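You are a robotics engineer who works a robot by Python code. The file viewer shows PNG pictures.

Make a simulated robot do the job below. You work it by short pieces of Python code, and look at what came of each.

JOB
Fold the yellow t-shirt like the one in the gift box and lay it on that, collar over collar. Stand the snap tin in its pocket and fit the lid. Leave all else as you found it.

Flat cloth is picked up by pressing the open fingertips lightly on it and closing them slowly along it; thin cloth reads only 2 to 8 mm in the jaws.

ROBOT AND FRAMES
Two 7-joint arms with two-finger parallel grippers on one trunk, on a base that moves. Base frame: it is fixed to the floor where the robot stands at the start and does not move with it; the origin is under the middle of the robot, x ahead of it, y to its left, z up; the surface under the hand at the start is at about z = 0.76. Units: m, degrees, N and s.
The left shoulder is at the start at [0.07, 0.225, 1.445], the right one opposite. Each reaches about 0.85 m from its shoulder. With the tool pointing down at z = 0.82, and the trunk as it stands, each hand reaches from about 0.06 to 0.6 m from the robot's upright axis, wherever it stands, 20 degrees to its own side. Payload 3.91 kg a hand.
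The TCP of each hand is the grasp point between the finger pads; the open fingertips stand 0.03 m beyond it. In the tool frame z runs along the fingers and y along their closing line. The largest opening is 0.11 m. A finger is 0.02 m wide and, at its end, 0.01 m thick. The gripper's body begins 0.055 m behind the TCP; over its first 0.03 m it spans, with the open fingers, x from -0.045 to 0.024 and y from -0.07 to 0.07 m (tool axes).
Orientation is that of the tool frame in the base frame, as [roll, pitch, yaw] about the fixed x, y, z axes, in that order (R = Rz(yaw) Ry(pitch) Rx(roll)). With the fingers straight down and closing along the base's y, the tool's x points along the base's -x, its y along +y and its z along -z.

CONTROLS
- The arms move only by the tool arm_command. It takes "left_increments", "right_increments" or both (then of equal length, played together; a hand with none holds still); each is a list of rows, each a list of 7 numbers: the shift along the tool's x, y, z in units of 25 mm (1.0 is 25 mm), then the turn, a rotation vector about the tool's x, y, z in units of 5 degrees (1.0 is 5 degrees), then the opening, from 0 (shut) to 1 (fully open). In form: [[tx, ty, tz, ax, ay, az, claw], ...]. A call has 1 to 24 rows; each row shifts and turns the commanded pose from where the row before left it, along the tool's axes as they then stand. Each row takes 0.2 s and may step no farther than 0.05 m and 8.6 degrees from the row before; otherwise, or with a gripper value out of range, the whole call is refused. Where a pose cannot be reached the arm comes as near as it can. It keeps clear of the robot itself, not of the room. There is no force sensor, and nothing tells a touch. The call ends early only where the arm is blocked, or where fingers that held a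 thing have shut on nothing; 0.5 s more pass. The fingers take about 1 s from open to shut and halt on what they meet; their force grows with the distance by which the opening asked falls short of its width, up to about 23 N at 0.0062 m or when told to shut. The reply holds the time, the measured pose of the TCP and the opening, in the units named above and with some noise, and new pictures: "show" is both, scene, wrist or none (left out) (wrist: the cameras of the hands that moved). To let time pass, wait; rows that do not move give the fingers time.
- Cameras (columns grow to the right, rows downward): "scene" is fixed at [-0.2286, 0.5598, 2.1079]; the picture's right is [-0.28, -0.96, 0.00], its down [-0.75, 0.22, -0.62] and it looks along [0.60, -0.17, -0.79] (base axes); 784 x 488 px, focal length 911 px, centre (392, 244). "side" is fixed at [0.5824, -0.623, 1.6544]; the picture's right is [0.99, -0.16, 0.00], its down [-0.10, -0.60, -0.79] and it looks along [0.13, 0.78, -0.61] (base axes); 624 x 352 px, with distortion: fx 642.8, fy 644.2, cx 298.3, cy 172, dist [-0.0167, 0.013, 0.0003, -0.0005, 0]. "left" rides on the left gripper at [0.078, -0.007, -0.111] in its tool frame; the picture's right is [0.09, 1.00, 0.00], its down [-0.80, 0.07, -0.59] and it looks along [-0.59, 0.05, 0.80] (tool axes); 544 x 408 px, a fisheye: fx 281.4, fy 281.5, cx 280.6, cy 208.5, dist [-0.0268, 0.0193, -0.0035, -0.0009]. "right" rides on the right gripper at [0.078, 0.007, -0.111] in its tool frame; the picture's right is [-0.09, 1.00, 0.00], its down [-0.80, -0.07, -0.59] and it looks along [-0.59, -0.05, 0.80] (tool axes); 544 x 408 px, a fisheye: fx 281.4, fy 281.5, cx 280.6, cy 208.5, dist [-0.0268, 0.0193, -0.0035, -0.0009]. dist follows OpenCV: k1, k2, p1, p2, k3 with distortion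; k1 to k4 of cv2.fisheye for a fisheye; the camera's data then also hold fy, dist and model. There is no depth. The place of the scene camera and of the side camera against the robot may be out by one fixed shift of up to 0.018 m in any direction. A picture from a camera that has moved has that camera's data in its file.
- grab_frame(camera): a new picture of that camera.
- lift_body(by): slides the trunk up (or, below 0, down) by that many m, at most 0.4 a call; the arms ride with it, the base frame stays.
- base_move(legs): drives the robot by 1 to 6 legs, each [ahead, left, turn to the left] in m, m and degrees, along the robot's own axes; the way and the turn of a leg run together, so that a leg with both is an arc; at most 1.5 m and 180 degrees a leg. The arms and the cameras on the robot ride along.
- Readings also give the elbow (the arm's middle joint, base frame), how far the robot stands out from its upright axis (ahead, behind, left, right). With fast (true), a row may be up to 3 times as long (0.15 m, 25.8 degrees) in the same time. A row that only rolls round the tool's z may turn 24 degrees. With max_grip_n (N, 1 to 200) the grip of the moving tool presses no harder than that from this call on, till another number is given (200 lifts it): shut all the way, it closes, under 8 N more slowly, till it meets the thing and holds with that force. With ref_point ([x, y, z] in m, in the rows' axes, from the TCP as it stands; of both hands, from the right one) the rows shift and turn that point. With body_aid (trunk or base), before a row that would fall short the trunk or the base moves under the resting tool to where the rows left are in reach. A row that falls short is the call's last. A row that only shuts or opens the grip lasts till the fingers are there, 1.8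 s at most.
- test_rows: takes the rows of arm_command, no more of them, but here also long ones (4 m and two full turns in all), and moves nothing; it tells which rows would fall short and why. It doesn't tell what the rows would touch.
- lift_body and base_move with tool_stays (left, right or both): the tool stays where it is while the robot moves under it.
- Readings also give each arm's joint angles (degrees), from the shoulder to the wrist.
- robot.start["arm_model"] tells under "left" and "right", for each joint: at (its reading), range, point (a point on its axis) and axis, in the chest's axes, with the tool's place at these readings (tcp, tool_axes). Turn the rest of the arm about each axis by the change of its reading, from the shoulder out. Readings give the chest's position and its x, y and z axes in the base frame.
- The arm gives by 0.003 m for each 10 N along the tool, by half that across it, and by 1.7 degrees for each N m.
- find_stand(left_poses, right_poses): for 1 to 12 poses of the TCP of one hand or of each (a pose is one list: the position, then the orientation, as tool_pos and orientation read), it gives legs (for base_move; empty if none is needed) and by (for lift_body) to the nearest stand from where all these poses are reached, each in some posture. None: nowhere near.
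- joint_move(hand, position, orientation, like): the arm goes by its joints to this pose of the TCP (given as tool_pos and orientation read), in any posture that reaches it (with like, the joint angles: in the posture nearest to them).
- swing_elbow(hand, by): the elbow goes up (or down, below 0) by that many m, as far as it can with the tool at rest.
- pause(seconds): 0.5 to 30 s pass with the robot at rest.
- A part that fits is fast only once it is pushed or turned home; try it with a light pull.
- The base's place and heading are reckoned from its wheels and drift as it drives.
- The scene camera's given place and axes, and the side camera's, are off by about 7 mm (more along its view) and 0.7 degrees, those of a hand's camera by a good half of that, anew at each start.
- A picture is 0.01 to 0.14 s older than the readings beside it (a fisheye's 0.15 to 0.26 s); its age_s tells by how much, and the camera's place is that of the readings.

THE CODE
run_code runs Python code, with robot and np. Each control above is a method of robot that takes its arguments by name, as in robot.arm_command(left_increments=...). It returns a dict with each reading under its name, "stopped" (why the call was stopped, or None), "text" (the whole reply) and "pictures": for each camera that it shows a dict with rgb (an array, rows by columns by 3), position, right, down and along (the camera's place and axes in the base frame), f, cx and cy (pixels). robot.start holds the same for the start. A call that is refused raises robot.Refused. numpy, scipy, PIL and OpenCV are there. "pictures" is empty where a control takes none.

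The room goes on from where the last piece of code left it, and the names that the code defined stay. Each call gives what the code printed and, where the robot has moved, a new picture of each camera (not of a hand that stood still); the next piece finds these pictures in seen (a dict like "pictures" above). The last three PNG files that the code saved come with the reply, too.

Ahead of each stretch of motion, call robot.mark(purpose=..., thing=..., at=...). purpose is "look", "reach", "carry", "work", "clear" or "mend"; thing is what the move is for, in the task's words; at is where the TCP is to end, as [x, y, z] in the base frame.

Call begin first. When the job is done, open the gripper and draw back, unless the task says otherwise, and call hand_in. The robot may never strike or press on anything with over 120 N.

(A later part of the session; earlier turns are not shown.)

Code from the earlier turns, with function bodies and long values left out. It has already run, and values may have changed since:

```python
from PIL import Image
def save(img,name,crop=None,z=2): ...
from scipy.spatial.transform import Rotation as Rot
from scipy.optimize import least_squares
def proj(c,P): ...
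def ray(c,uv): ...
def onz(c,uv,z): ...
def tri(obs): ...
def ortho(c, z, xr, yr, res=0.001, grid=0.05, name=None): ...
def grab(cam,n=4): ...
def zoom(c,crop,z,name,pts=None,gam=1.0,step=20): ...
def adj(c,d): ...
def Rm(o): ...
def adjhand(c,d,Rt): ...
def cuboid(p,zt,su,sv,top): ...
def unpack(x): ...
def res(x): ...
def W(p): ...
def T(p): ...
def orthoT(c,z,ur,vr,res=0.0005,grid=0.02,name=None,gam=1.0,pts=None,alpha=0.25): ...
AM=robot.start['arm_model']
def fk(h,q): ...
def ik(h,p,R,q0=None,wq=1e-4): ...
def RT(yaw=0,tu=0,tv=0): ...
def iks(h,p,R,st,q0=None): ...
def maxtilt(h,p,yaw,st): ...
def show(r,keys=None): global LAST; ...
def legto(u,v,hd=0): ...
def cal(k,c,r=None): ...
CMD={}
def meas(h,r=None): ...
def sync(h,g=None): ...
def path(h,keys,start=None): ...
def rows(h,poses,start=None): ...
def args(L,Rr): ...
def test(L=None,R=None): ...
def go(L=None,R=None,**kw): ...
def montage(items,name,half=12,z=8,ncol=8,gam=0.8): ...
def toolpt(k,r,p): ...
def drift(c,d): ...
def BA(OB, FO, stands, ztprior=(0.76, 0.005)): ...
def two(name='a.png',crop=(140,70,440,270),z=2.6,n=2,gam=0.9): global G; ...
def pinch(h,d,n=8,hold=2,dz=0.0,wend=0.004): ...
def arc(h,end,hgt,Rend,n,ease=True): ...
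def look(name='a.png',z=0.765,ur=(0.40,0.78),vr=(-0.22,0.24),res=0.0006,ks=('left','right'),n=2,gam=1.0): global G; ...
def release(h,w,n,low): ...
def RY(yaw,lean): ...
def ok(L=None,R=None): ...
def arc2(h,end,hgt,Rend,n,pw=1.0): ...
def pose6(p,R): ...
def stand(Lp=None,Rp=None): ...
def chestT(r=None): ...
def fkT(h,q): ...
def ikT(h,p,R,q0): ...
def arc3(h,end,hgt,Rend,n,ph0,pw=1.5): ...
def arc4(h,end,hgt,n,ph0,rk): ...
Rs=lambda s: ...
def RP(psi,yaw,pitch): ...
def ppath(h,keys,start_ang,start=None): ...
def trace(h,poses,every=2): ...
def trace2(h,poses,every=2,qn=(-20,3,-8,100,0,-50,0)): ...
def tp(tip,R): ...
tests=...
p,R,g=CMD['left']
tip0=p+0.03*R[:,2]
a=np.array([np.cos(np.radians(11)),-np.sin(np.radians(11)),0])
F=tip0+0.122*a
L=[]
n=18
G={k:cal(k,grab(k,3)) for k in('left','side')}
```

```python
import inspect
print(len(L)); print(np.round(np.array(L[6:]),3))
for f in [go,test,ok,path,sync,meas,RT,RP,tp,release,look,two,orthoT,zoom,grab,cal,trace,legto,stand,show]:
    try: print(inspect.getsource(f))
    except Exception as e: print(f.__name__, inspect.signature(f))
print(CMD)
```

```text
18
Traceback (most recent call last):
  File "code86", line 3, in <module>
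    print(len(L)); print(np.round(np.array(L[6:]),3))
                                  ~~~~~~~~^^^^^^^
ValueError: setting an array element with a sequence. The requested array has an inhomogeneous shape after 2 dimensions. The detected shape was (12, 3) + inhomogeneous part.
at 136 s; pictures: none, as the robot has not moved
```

```python
import inspect
for r in L[6:]: print(np.round(r[0],4), np.round(T(r[0]),4), r[2])
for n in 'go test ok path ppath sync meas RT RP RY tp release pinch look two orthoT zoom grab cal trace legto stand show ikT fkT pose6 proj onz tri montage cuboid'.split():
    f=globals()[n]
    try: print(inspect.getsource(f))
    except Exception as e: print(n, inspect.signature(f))
print(CMD)
```

```text
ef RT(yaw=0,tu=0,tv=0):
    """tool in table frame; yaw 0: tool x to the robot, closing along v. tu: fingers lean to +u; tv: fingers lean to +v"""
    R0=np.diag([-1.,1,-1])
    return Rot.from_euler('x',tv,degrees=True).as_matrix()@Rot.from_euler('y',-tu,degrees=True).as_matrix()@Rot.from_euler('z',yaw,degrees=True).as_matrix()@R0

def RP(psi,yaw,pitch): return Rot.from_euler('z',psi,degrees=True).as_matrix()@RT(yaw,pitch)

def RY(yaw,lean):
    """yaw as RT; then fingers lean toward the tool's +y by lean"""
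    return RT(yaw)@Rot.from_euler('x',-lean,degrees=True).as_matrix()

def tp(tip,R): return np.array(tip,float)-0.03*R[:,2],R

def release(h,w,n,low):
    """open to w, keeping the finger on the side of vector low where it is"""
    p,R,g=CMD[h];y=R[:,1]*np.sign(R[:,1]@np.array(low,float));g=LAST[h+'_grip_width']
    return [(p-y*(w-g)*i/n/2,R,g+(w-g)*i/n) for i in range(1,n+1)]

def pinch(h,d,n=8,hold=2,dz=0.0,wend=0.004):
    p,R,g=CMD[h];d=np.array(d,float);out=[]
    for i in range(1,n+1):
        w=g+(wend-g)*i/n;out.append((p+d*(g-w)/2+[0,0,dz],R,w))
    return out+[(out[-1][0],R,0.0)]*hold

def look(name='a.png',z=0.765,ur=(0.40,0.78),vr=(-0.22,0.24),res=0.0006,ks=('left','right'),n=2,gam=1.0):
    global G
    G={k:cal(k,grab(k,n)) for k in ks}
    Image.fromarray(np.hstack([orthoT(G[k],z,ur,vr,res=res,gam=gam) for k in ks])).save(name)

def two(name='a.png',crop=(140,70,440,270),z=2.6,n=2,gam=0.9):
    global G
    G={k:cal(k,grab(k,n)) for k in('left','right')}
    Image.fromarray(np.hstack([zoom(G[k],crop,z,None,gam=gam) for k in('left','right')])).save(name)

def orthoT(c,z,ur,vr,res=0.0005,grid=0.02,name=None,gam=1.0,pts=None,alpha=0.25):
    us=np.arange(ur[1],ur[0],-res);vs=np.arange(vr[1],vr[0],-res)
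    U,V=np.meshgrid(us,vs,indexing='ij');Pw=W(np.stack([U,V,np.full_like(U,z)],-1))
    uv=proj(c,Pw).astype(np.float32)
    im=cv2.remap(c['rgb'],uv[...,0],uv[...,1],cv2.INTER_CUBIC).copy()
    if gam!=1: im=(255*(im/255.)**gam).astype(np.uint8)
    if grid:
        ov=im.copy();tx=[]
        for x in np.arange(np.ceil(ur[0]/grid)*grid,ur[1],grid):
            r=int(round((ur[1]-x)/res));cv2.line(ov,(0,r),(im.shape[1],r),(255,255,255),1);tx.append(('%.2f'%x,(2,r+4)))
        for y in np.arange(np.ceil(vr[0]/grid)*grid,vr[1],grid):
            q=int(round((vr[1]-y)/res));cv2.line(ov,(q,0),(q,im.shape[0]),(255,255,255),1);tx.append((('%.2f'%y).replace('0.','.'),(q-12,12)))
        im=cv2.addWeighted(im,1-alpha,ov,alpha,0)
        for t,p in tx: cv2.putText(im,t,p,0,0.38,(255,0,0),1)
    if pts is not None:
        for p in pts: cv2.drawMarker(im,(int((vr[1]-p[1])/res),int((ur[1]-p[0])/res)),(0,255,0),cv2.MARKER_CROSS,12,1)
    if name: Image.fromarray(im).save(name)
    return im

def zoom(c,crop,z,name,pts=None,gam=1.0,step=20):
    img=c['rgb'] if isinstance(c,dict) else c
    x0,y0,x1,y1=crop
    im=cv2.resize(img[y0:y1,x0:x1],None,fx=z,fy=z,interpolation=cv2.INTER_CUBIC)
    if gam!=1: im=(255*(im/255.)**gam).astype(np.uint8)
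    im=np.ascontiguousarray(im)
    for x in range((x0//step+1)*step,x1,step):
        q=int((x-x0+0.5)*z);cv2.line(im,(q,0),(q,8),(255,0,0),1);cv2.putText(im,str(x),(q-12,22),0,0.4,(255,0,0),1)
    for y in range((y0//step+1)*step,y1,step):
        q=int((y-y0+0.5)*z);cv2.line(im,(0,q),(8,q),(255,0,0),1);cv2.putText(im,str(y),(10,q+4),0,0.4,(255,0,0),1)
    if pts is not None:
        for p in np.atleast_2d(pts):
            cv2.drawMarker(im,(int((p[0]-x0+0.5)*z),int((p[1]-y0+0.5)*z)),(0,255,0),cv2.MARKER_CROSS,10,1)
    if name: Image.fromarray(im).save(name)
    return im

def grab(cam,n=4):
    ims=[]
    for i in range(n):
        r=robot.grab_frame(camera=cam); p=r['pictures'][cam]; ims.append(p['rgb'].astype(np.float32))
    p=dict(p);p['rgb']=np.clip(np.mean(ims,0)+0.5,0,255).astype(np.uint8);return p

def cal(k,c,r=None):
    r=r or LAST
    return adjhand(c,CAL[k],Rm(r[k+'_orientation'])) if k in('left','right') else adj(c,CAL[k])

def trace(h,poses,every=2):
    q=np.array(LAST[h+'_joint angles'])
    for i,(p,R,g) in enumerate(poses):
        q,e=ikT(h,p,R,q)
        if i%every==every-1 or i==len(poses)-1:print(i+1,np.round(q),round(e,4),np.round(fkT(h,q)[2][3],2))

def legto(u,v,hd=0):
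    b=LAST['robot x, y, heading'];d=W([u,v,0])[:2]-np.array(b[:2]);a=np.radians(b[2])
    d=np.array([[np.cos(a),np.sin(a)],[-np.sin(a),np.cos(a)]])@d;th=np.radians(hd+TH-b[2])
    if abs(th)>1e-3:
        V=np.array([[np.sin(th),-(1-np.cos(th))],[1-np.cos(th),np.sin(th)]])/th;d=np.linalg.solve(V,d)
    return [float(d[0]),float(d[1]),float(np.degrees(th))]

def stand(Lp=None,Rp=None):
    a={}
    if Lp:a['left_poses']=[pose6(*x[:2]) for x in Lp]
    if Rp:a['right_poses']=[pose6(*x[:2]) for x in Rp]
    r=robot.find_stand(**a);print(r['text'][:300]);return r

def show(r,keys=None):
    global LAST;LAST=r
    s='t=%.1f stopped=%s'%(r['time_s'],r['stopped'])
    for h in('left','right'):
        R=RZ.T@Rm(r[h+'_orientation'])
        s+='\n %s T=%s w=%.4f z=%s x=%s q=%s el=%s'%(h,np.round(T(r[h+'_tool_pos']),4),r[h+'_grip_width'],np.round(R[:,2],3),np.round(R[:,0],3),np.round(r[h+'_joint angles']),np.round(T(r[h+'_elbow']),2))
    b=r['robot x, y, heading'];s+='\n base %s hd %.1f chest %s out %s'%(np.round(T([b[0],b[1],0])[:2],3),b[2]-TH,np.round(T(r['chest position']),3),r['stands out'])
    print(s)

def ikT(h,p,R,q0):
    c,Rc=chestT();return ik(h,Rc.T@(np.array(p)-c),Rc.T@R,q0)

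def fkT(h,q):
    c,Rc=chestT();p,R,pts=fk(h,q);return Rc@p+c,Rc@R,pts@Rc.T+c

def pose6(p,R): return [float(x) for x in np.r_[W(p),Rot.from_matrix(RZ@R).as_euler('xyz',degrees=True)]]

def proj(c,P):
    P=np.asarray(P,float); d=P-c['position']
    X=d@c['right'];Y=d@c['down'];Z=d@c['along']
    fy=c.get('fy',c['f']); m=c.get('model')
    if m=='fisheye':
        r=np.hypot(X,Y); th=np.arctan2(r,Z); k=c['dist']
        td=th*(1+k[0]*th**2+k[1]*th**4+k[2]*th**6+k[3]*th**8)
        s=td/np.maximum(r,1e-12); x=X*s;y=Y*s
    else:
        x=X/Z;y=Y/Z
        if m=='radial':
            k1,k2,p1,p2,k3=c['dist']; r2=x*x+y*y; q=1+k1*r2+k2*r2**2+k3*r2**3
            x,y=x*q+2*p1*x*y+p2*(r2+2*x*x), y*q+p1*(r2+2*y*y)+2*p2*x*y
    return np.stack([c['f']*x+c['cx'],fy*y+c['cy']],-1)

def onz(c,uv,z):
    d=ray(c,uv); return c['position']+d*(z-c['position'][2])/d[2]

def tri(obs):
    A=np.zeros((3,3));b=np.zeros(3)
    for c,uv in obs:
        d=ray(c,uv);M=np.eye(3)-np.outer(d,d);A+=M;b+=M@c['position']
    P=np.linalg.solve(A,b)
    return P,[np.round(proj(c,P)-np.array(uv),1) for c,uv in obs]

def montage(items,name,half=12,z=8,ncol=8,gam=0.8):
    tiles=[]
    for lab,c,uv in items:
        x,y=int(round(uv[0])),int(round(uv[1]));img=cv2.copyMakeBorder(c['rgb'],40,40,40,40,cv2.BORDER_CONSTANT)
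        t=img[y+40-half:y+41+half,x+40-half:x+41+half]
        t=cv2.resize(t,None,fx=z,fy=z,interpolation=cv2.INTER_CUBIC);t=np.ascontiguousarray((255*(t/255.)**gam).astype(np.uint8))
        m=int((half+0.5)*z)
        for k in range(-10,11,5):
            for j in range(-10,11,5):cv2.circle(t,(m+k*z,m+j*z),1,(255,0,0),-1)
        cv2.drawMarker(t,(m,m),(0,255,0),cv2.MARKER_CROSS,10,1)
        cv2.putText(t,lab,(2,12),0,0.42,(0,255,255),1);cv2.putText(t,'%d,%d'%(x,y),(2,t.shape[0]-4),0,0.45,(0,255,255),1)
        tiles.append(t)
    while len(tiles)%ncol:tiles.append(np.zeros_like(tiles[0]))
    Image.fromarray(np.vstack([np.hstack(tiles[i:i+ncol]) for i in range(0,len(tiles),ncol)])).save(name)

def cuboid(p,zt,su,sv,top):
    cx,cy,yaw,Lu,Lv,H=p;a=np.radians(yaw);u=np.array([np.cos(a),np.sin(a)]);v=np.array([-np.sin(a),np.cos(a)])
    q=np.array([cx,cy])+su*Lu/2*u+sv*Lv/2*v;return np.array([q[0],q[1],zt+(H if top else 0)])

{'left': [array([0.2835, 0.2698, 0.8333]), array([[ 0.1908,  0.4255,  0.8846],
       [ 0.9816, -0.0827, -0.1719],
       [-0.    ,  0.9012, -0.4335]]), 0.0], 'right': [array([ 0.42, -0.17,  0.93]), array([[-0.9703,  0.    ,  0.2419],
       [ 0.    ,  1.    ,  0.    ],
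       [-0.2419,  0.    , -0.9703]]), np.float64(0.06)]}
at 136 s; pictures: none, as the robot has not moved
```

```python
for r in L[6:]: print(np.round(r[0],4), np.round(r[0]+0.03*r[1][:,2],4), np.round(r[1][:,2],2), r[2])
G={k:cal(k,grab(k,2)) for k in ('scene','side','left','right')}
Image.fromarray(G['scene']['rgb']).resize((1176,732),Image.BICUBIC).save('a.png')
Image.fromarray(G['side']['rgb']).resize((1248,704),Image.BICUBIC).save('b.png')
Image.fromarray(np.hstack([G['left']['rgb'],G['right']['rgb']])).save('c.png')
```

```text
[0.2895 0.2686 0.8464] [0.3148 0.2637 0.831 ] [ 0.84 -0.16 -0.51] 0.0
[0.297  0.2672 0.8592] [0.3208 0.2625 0.8416] [ 0.8  -0.15 -0.59] 0.0
[0.3057 0.2655 0.8715] [0.328  0.2611 0.8518] [ 0.74 -0.14 -0.66] 0.0
[0.3157 0.2635 0.8829] [0.3361 0.2596 0.8612] [ 0.68 -0.13 -0.72] 0.0
[0.3266 0.2614 0.8932] [0.345  0.2578 0.8698] [ 0.61 -0.12 -0.78] 0.0
[0.3381 0.2592 0.9022] [0.3545 0.256  0.8773] [ 0.54 -0.11 -0.83] 0.0
[0.35   0.2568 0.9099] [0.3642 0.2541 0.8836] [ 0.47 -0.09 -0.88] 0.0
[0.3619 0.2545 0.9161] [0.374  0.2522 0.8888] [ 0.4  -0.08 -0.91] 0.0
[0.3734 0.2523 0.921 ] [0.3836 0.2503 0.8929] [ 0.34 -0.07 -0.94] 0.0
[0.3843 0.2502 0.9247] [0.3925 0.2486 0.8959] [ 0.28 -0.05 -0.96] 0.0
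[0.394  0.2483 0.9273] [0.4006 0.247  0.898 ] [ 0.22 -0.04 -0.97] 0.0
[0.4025 0.2467 0.9289] [0.4076 0.2457 0.8994] [ 0.17 -0.03 -0.98] 0.0
at 136 s; pictures: a.png, b.png, c.png
```

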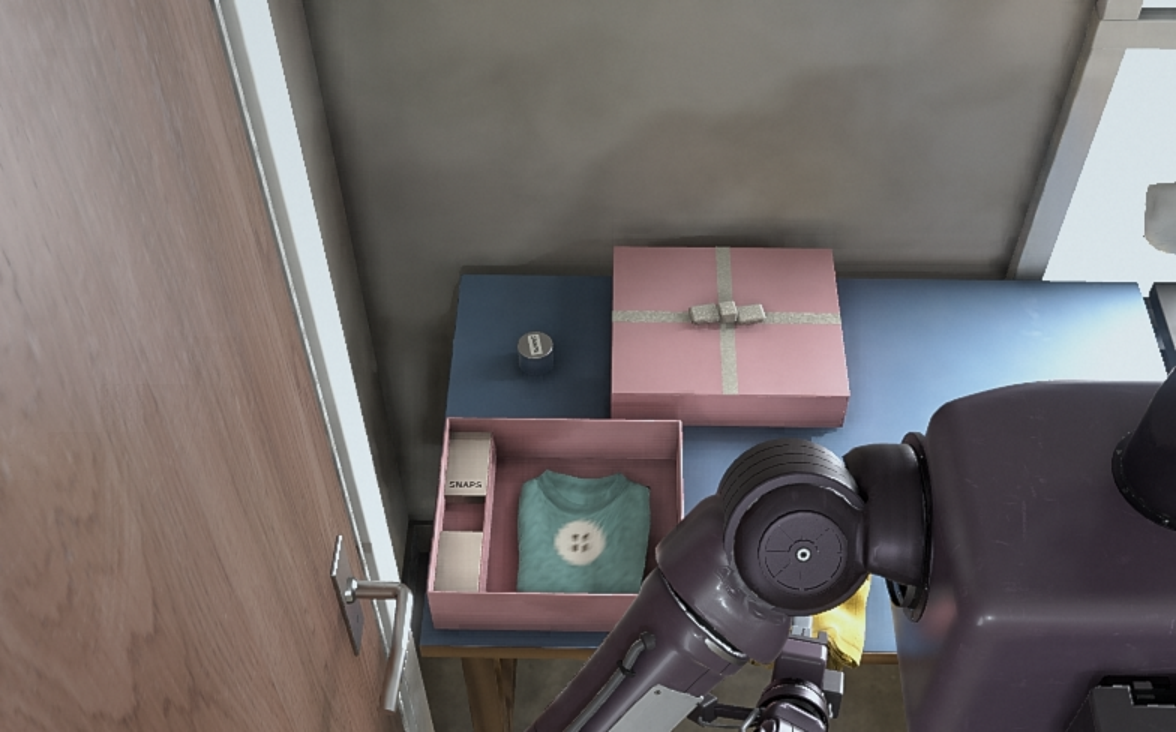

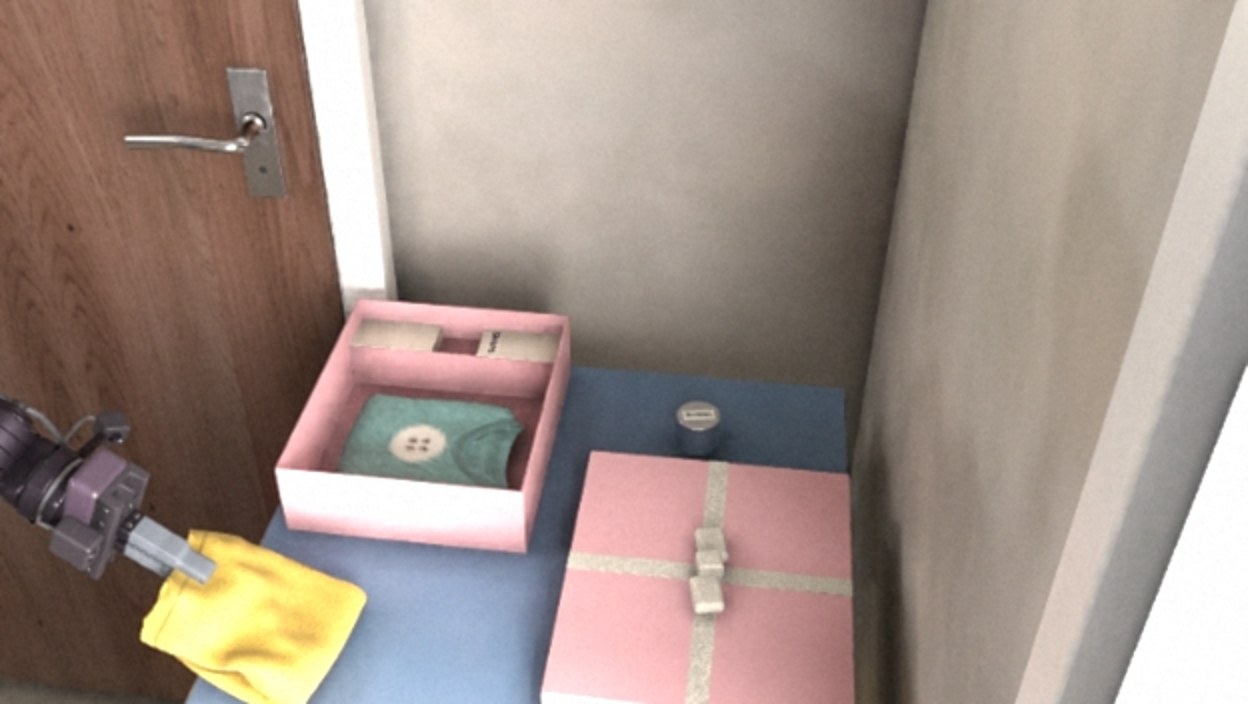

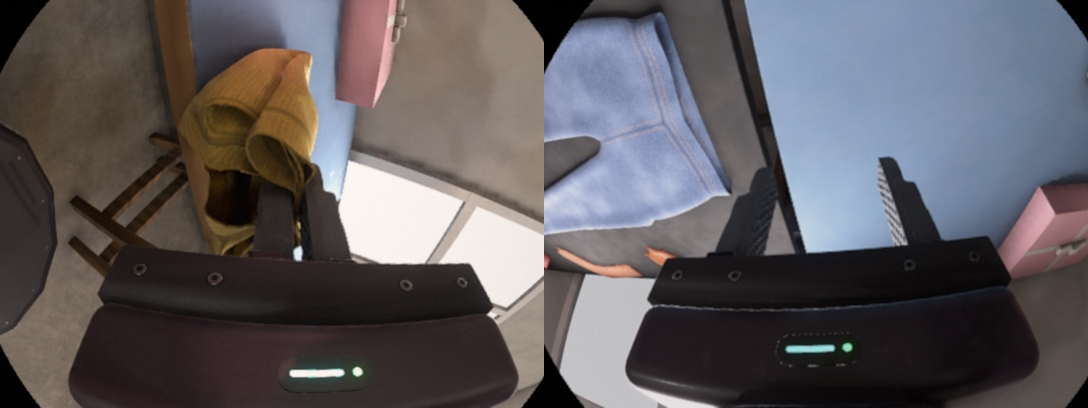

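```python
print(ok(L[6:],None))
robot.mark(purpose='carry',thing='yellow t-shirt',at=[float(x) for x in W(L[-1][0])])
r=go(L[6:],None)
G={k:cal(k,grab(k,2)) for k in ('scene','side','left')}
zoom(G['side'],(0,120,300,352),4,'b.png')
zoom(G['scene'],(380,250,680,488),4,'a.png')
zoom(G['left'],(100,0,450,300),3,'c.png',gam=0.8)
```

```text
(True, 'every row is in reach')
t=138.7 stopped=None
 left T=[0.4019 0.2468 0.9284] w=0.0048 z=[ 0.173 -0.036 -0.984] x=[ 0.193  0.981 -0.002] q=[-19.   5. -15. 127. -10. -97. -76.] el=[0.03 0.36 1.03]
 right T=[ 0.4208 -0.1696  0.9299] w=0.0603 z=[ 0.24   0.    -0.971] x=[-0.971 -0.002 -0.24 ] q=[-19.  -0.   4. 126.  28. -94. -32.] el=[ 0.04 -0.11  1.03]
 base [0.045 0.115] hd 0.2 chest [0.046 0.114 1.316] out [0.41, 0.26, 0.3, 0.34]
  err left [-0.6  0.1 -0.5] mm [-0.14 -0.18 -0.1 ]
at 139 s; pictures: scene, left, side, b.png, a.png, c.png
```

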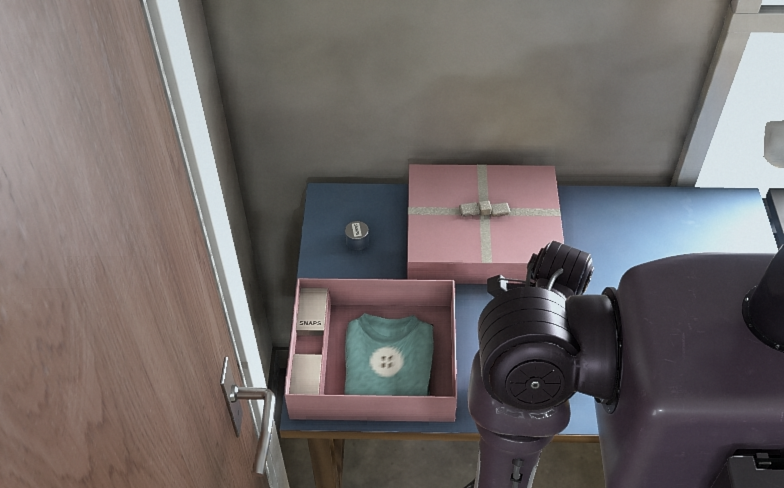

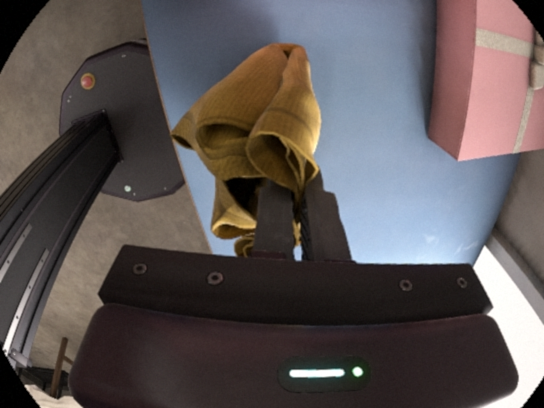

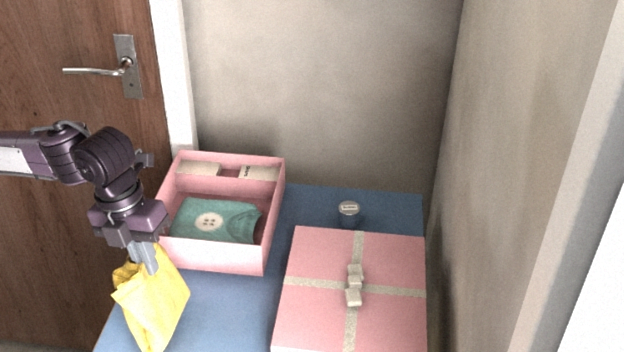

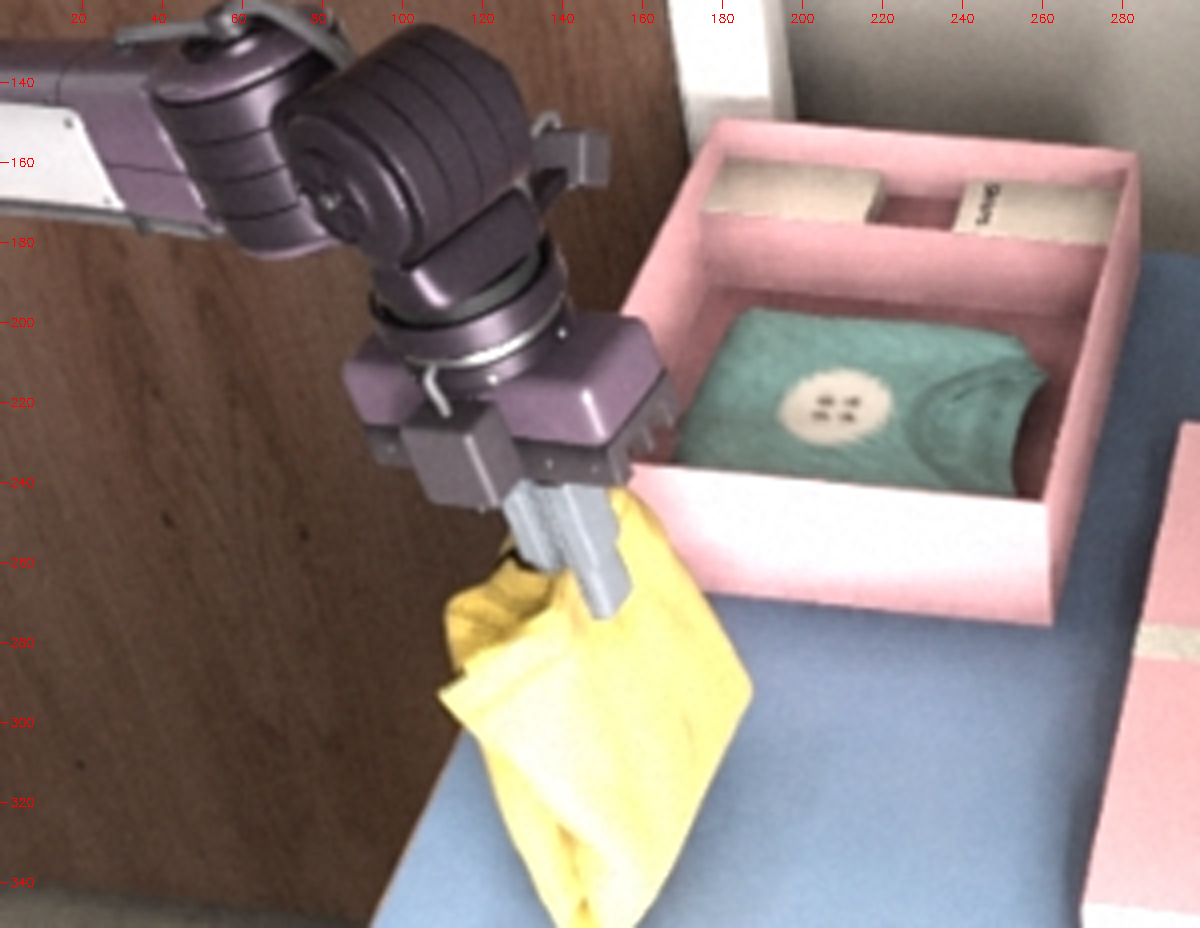

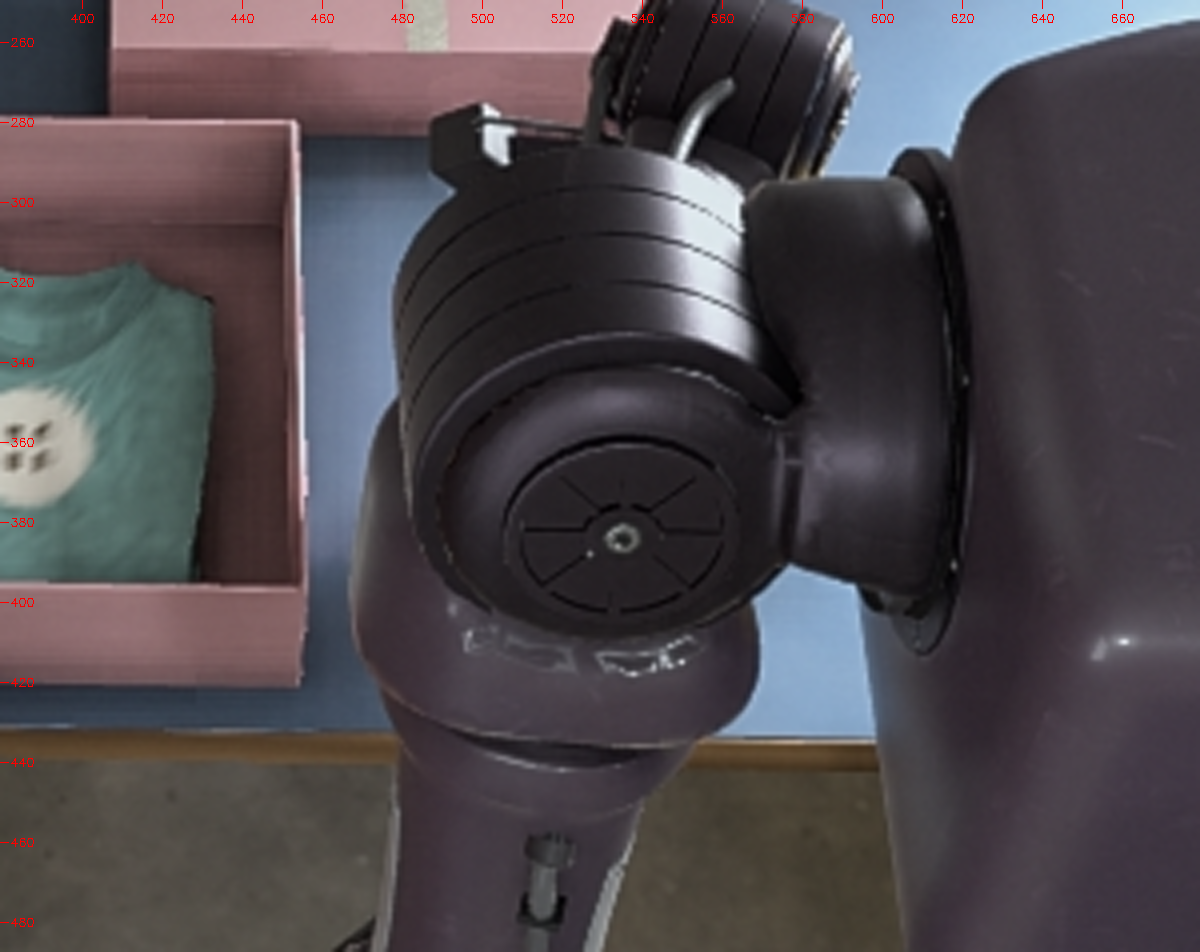

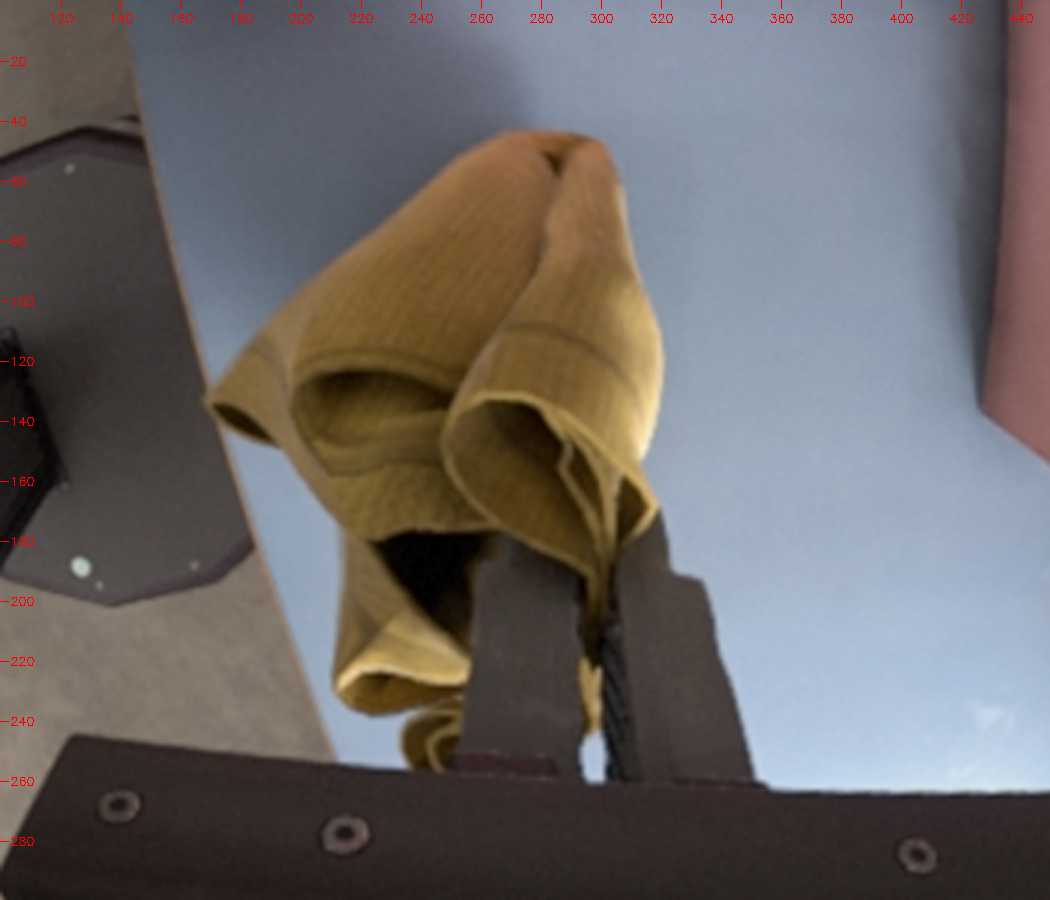

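```python
robot.mark(purpose='carry',thing='yellow t-shirt',at=[float(x) for x in W([0.402,0.247,0.98])])
r=robot.lift_body(by=0.055);show(r);sync('left',0.0);sync('right')
G={k:cal(k,grab(k,2)) for k in ('scene','side','left')}
zoom(G['side'],(0,120,300,352),4,'b.png')
zoom(G['left'],(100,0,450,300),3,'c.png',gam=0.8)
Lc=ppath('left',[(4,tp((0.40,0.285,0.985),RP(-7,-90,10))[0],(-7,-90,10),0.0),(13,tp((0.395,0.495,0.985),RP(0,-90,8))[0],(0,-90,8),0.0)],(-11,-90,10))
print(ok(Lc));trace('left',Lc)
```

```text
t=140.7 stopped=None
 left T=[0.4028 0.247  0.9829] w=0.0048 z=[ 0.166 -0.036 -0.985] x=[ 0.193  0.981 -0.003] q=[-18.   5. -16. 127.  -8. -98. -78.] el=[0.04 0.36 1.08]
 right T=[ 0.4203 -0.1692  0.9848] w=0.0603 z=[ 0.24   0.    -0.971] x=[-0.971 -0.002 -0.24 ] q=[-19.   0.   4. 126.  30. -94. -33.] el=[ 0.04 -0.11  1.08]
 base [0.045 0.115] hd 0.2 chest [0.045 0.115 1.371] out [0.41, 0.26, 0.31, 0.34]
(True, 'every row is in reach')
2 [ -19.    4.  -13.  129.   -7. -100.  -79.] 0.0 [0.03 0.35 1.08]
4 [ -20.    2.   -8.  133.   -6. -102.  -83.] 0.0 [0.03 0.35 1.08]
6 [ -21.   -3.    0.  133.   -5. -103.  -92.] 0.0 [0.02 0.33 1.09]
8 [ -19.   -9.   13.  132.   -3. -104. -107.] 0.0 [0.03 0.3  1.08]
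10 [ -12.  -11.   25.  129.   -1. -106. -119.] 0.0 [0.07 0.29 1.08]
12 [  -8.  -11.   32.  126.    0. -107. -125.] 0.0 [0.09 0.29 1.08]
13 [  -7.  -10.   33.  125.    0. -107. -125.] 0.0 [0.09 0.3  1.07]
at 142 s; pictures: scene, right, left, side, b.png, c.png
```

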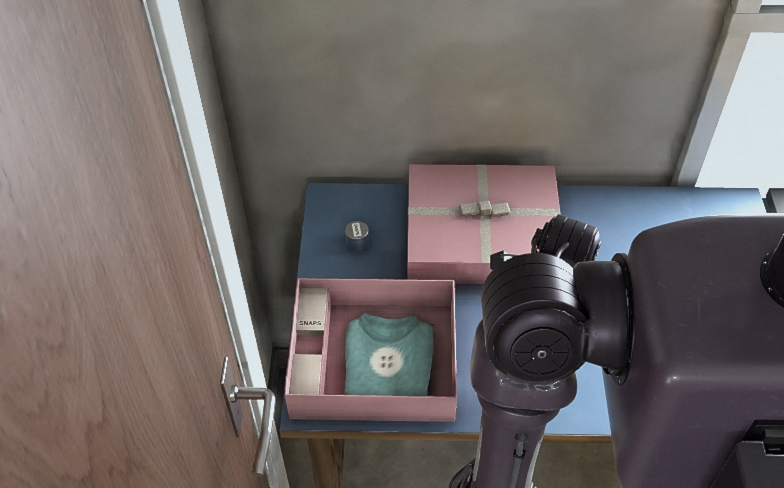

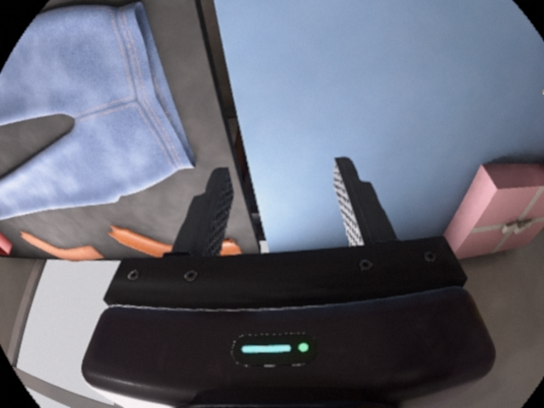

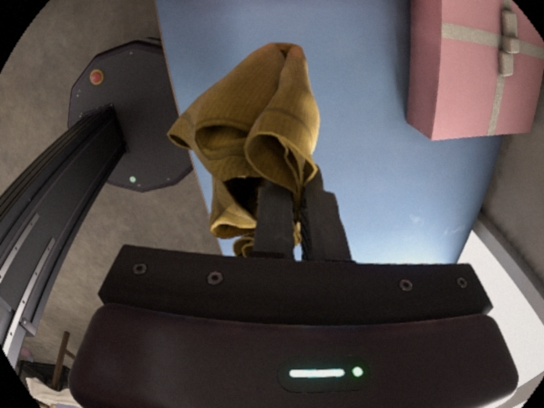

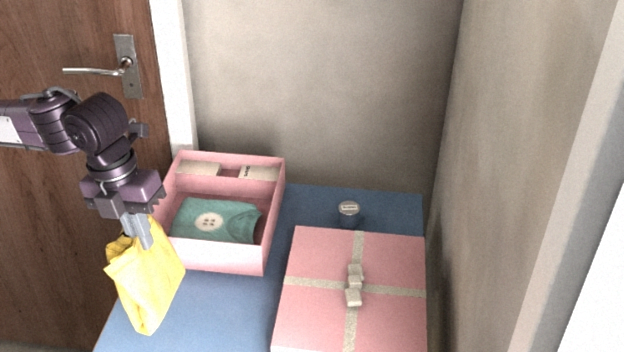

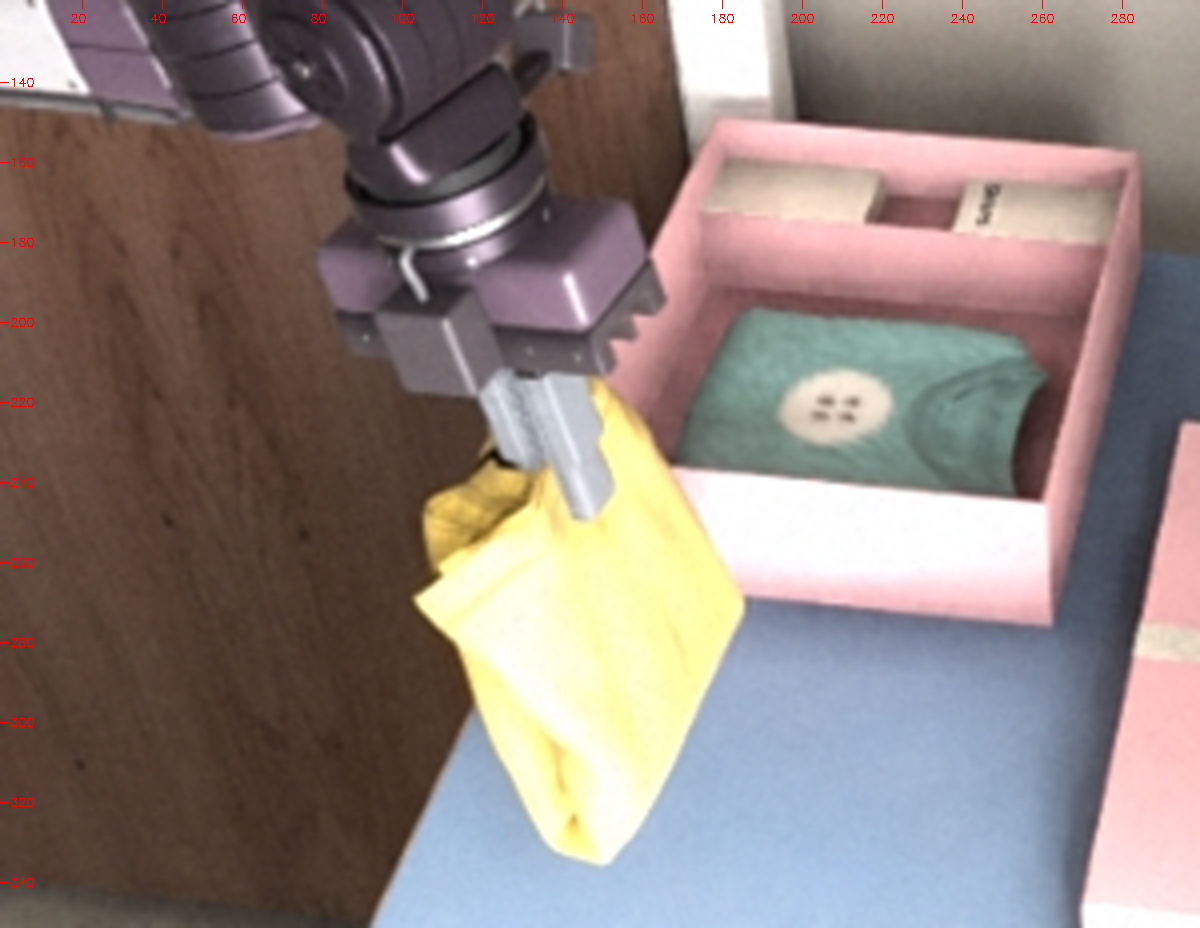

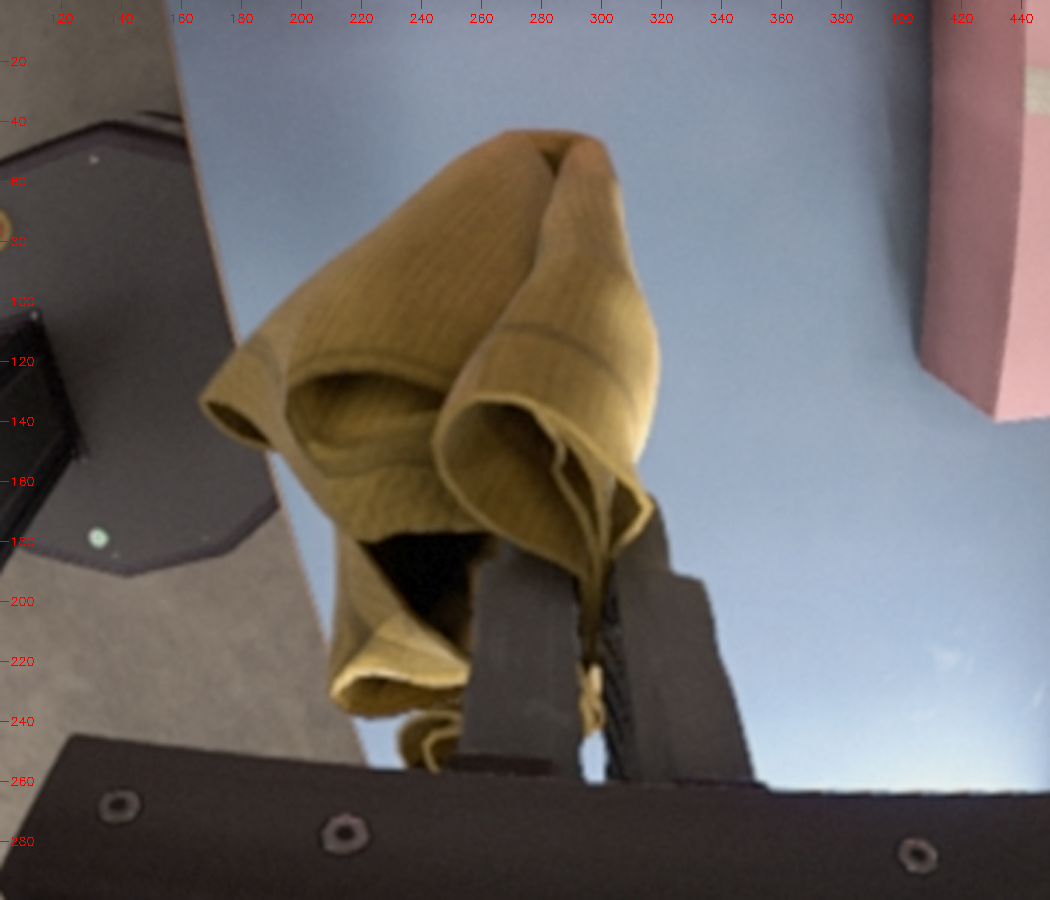

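```python
p,R=meas('left');tip=p+0.03*R[:,2];print('tip',tip)
Pt,res=tri([(G['side'],(185.5,270.5)),(G['left'],(297,45))]);print(T(Pt),res,T(Pt)-tip)
for z in (0.80,0.81,0.82,0.83,0.84): print(z,T(onz(G['side'],(150,335),z)),T(onz(G['side'],(185.5,270.5),z)))
print(proj(G['side'],W(tip)),proj(G['left'],W(tip)))
# chest-side corners
for z in (0.92,0.94,0.96,0.98): print(z,T(onz(G['left'],(168,134),z)),T(onz(G['side'],(103.5,269),z)))
```

```text
tip [0.4077 0.246  0.9533]
[0.4427 0.3072 0.8362] [array([-0.8,  0.3]), array([ 1.3, -0.8])] [ 0.035   0.0613 -0.1172]
0.8 [0.4126 0.194  0.8   ] [0.4304 0.3414 0.8   ]
0.81 [0.4166 0.1865 0.81  ] [0.4341 0.3322 0.81  ]
0.82 [0.4205 0.179  0.82  ] [0.4378 0.323  0.82  ]
0.83 [0.4244 0.1716 0.83  ] [0.4415 0.3138 0.83  ]
0.84 [0.4284 0.1641 0.84  ] [0.4453 0.3046 0.84  ]
[143.5167 243.9032] [293.4238 175.8029]
0.92 [0.3371 0.2735 0.92  ] [0.3481 0.2165 0.92  ]
0.94 [0.343  0.2802 0.94  ] [0.3591 0.1985 0.94  ]
0.96 [0.3489 0.287  0.96  ] [0.3701 0.1805 0.96  ]
0.98 [0.3548 0.2937 0.98  ] [0.381  0.1624 0.98  ]
at 142 s; pictures: none, as the robot has not moved
```

```python
def K(tip,psi,pitch): 
    p,R=tp(tip,RP(psi,-90,pitch));return (p,R,0.0)
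seq=[K((0.40,0.285,0.985),-7,10),K((0.39,0.40,0.99),-3,8),K((0.375,0.497,0.985),0,3),K((0.375,0.497,0.915),0,0),K((0.44,0.497,0.875),0,-15),K((0.495,0.497,0.815),0,-30)]
r=test(seq)
seq2=seq[:-1]+[K((0.49,0.497,0.825),0,-45)]
r=test(seq2)
print(r.keys())
```

```text
left_increments 6 max step 0.115 m 15.0 deg
every row is in reach
left_increments 6 max step 0.115 m 30.0 deg
left hand would fall short: row 6 (row 6: the arm is stretched; short by 0.008 m and 2.0 degrees; the last pose is in reach with the trunk moved by -0.05 m; with body_aid the robot looks for a place from which the rows are in reach)
dict_keys(['stopped', 'text', 'left hand would fall short', 'pictures'])
at 145 s; pictures: scene, side
```

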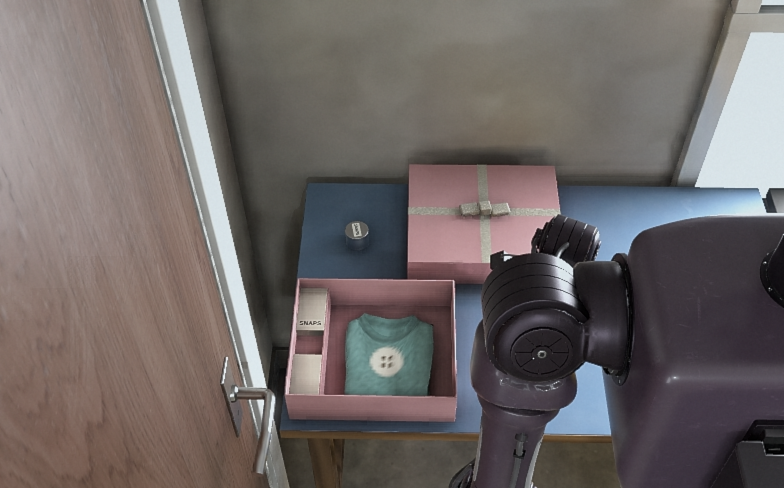

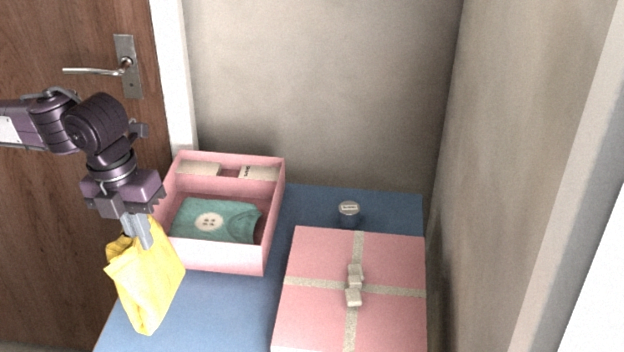

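```python
def KP(row,tip,psi,pitch,g=0.0): return (row,tp(tip,RP(psi,-90,pitch))[0],(psi,-90,pitch),g)
Lc=ppath('left',[KP(4,(0.402,0.275,0.985),-8,10),KP(12,(0.385,0.475,0.988),-1,5),KP(17,(0.378,0.498,0.95),0,2)],(-11,-90,10))
o=ok(Lc);print(o)
if o[0]:
    robot.mark(purpose='carry',thing='yellow t-shirt',at=[float(x) for x in W(Lc[-1][0])])
    r=go(Lc)
    G={k:cal(k,grab(k,2)) for k in ('scene','side','left')}
    zoom(G['side'],(60,60,330,300),4,'b.png')
    zoom(G['scene'],(260,230,500,450),4,'a.png')
    zoom(G['left'],(100,0,450,300),3,'c.png',gam=0.8)
```

```text
(True, 'every row is in reach')
t=148.4 stopped=None
 left T=[0.3761 0.4978 0.9806] w=0.0048 z=[ 0.042  0.002 -0.999] x=[0.002 1.    0.002] q=[ -10.   -9.   32.  122.   -2. -106. -122.] el=[0.08 0.3  1.07]
 right T=[ 0.4206 -0.1689  0.9848] w=0.0603 z=[ 0.24   0.    -0.971] x=[-0.971 -0.002 -0.24 ] q=[-19.   0.   4. 126.  30. -94. -33.] el=[ 0.04 -0.11  1.08]
 base [0.045 0.115] hd 0.2 chest [0.045 0.115 1.371] out [0.41, 0.26, 0.49, 0.34]
  err left [-0.9 -0.2  0.6] mm [ 0.1 -0.4 -0.1]
at 149 s; pictures: scene, left, side, b.png, a.png, c.png
```

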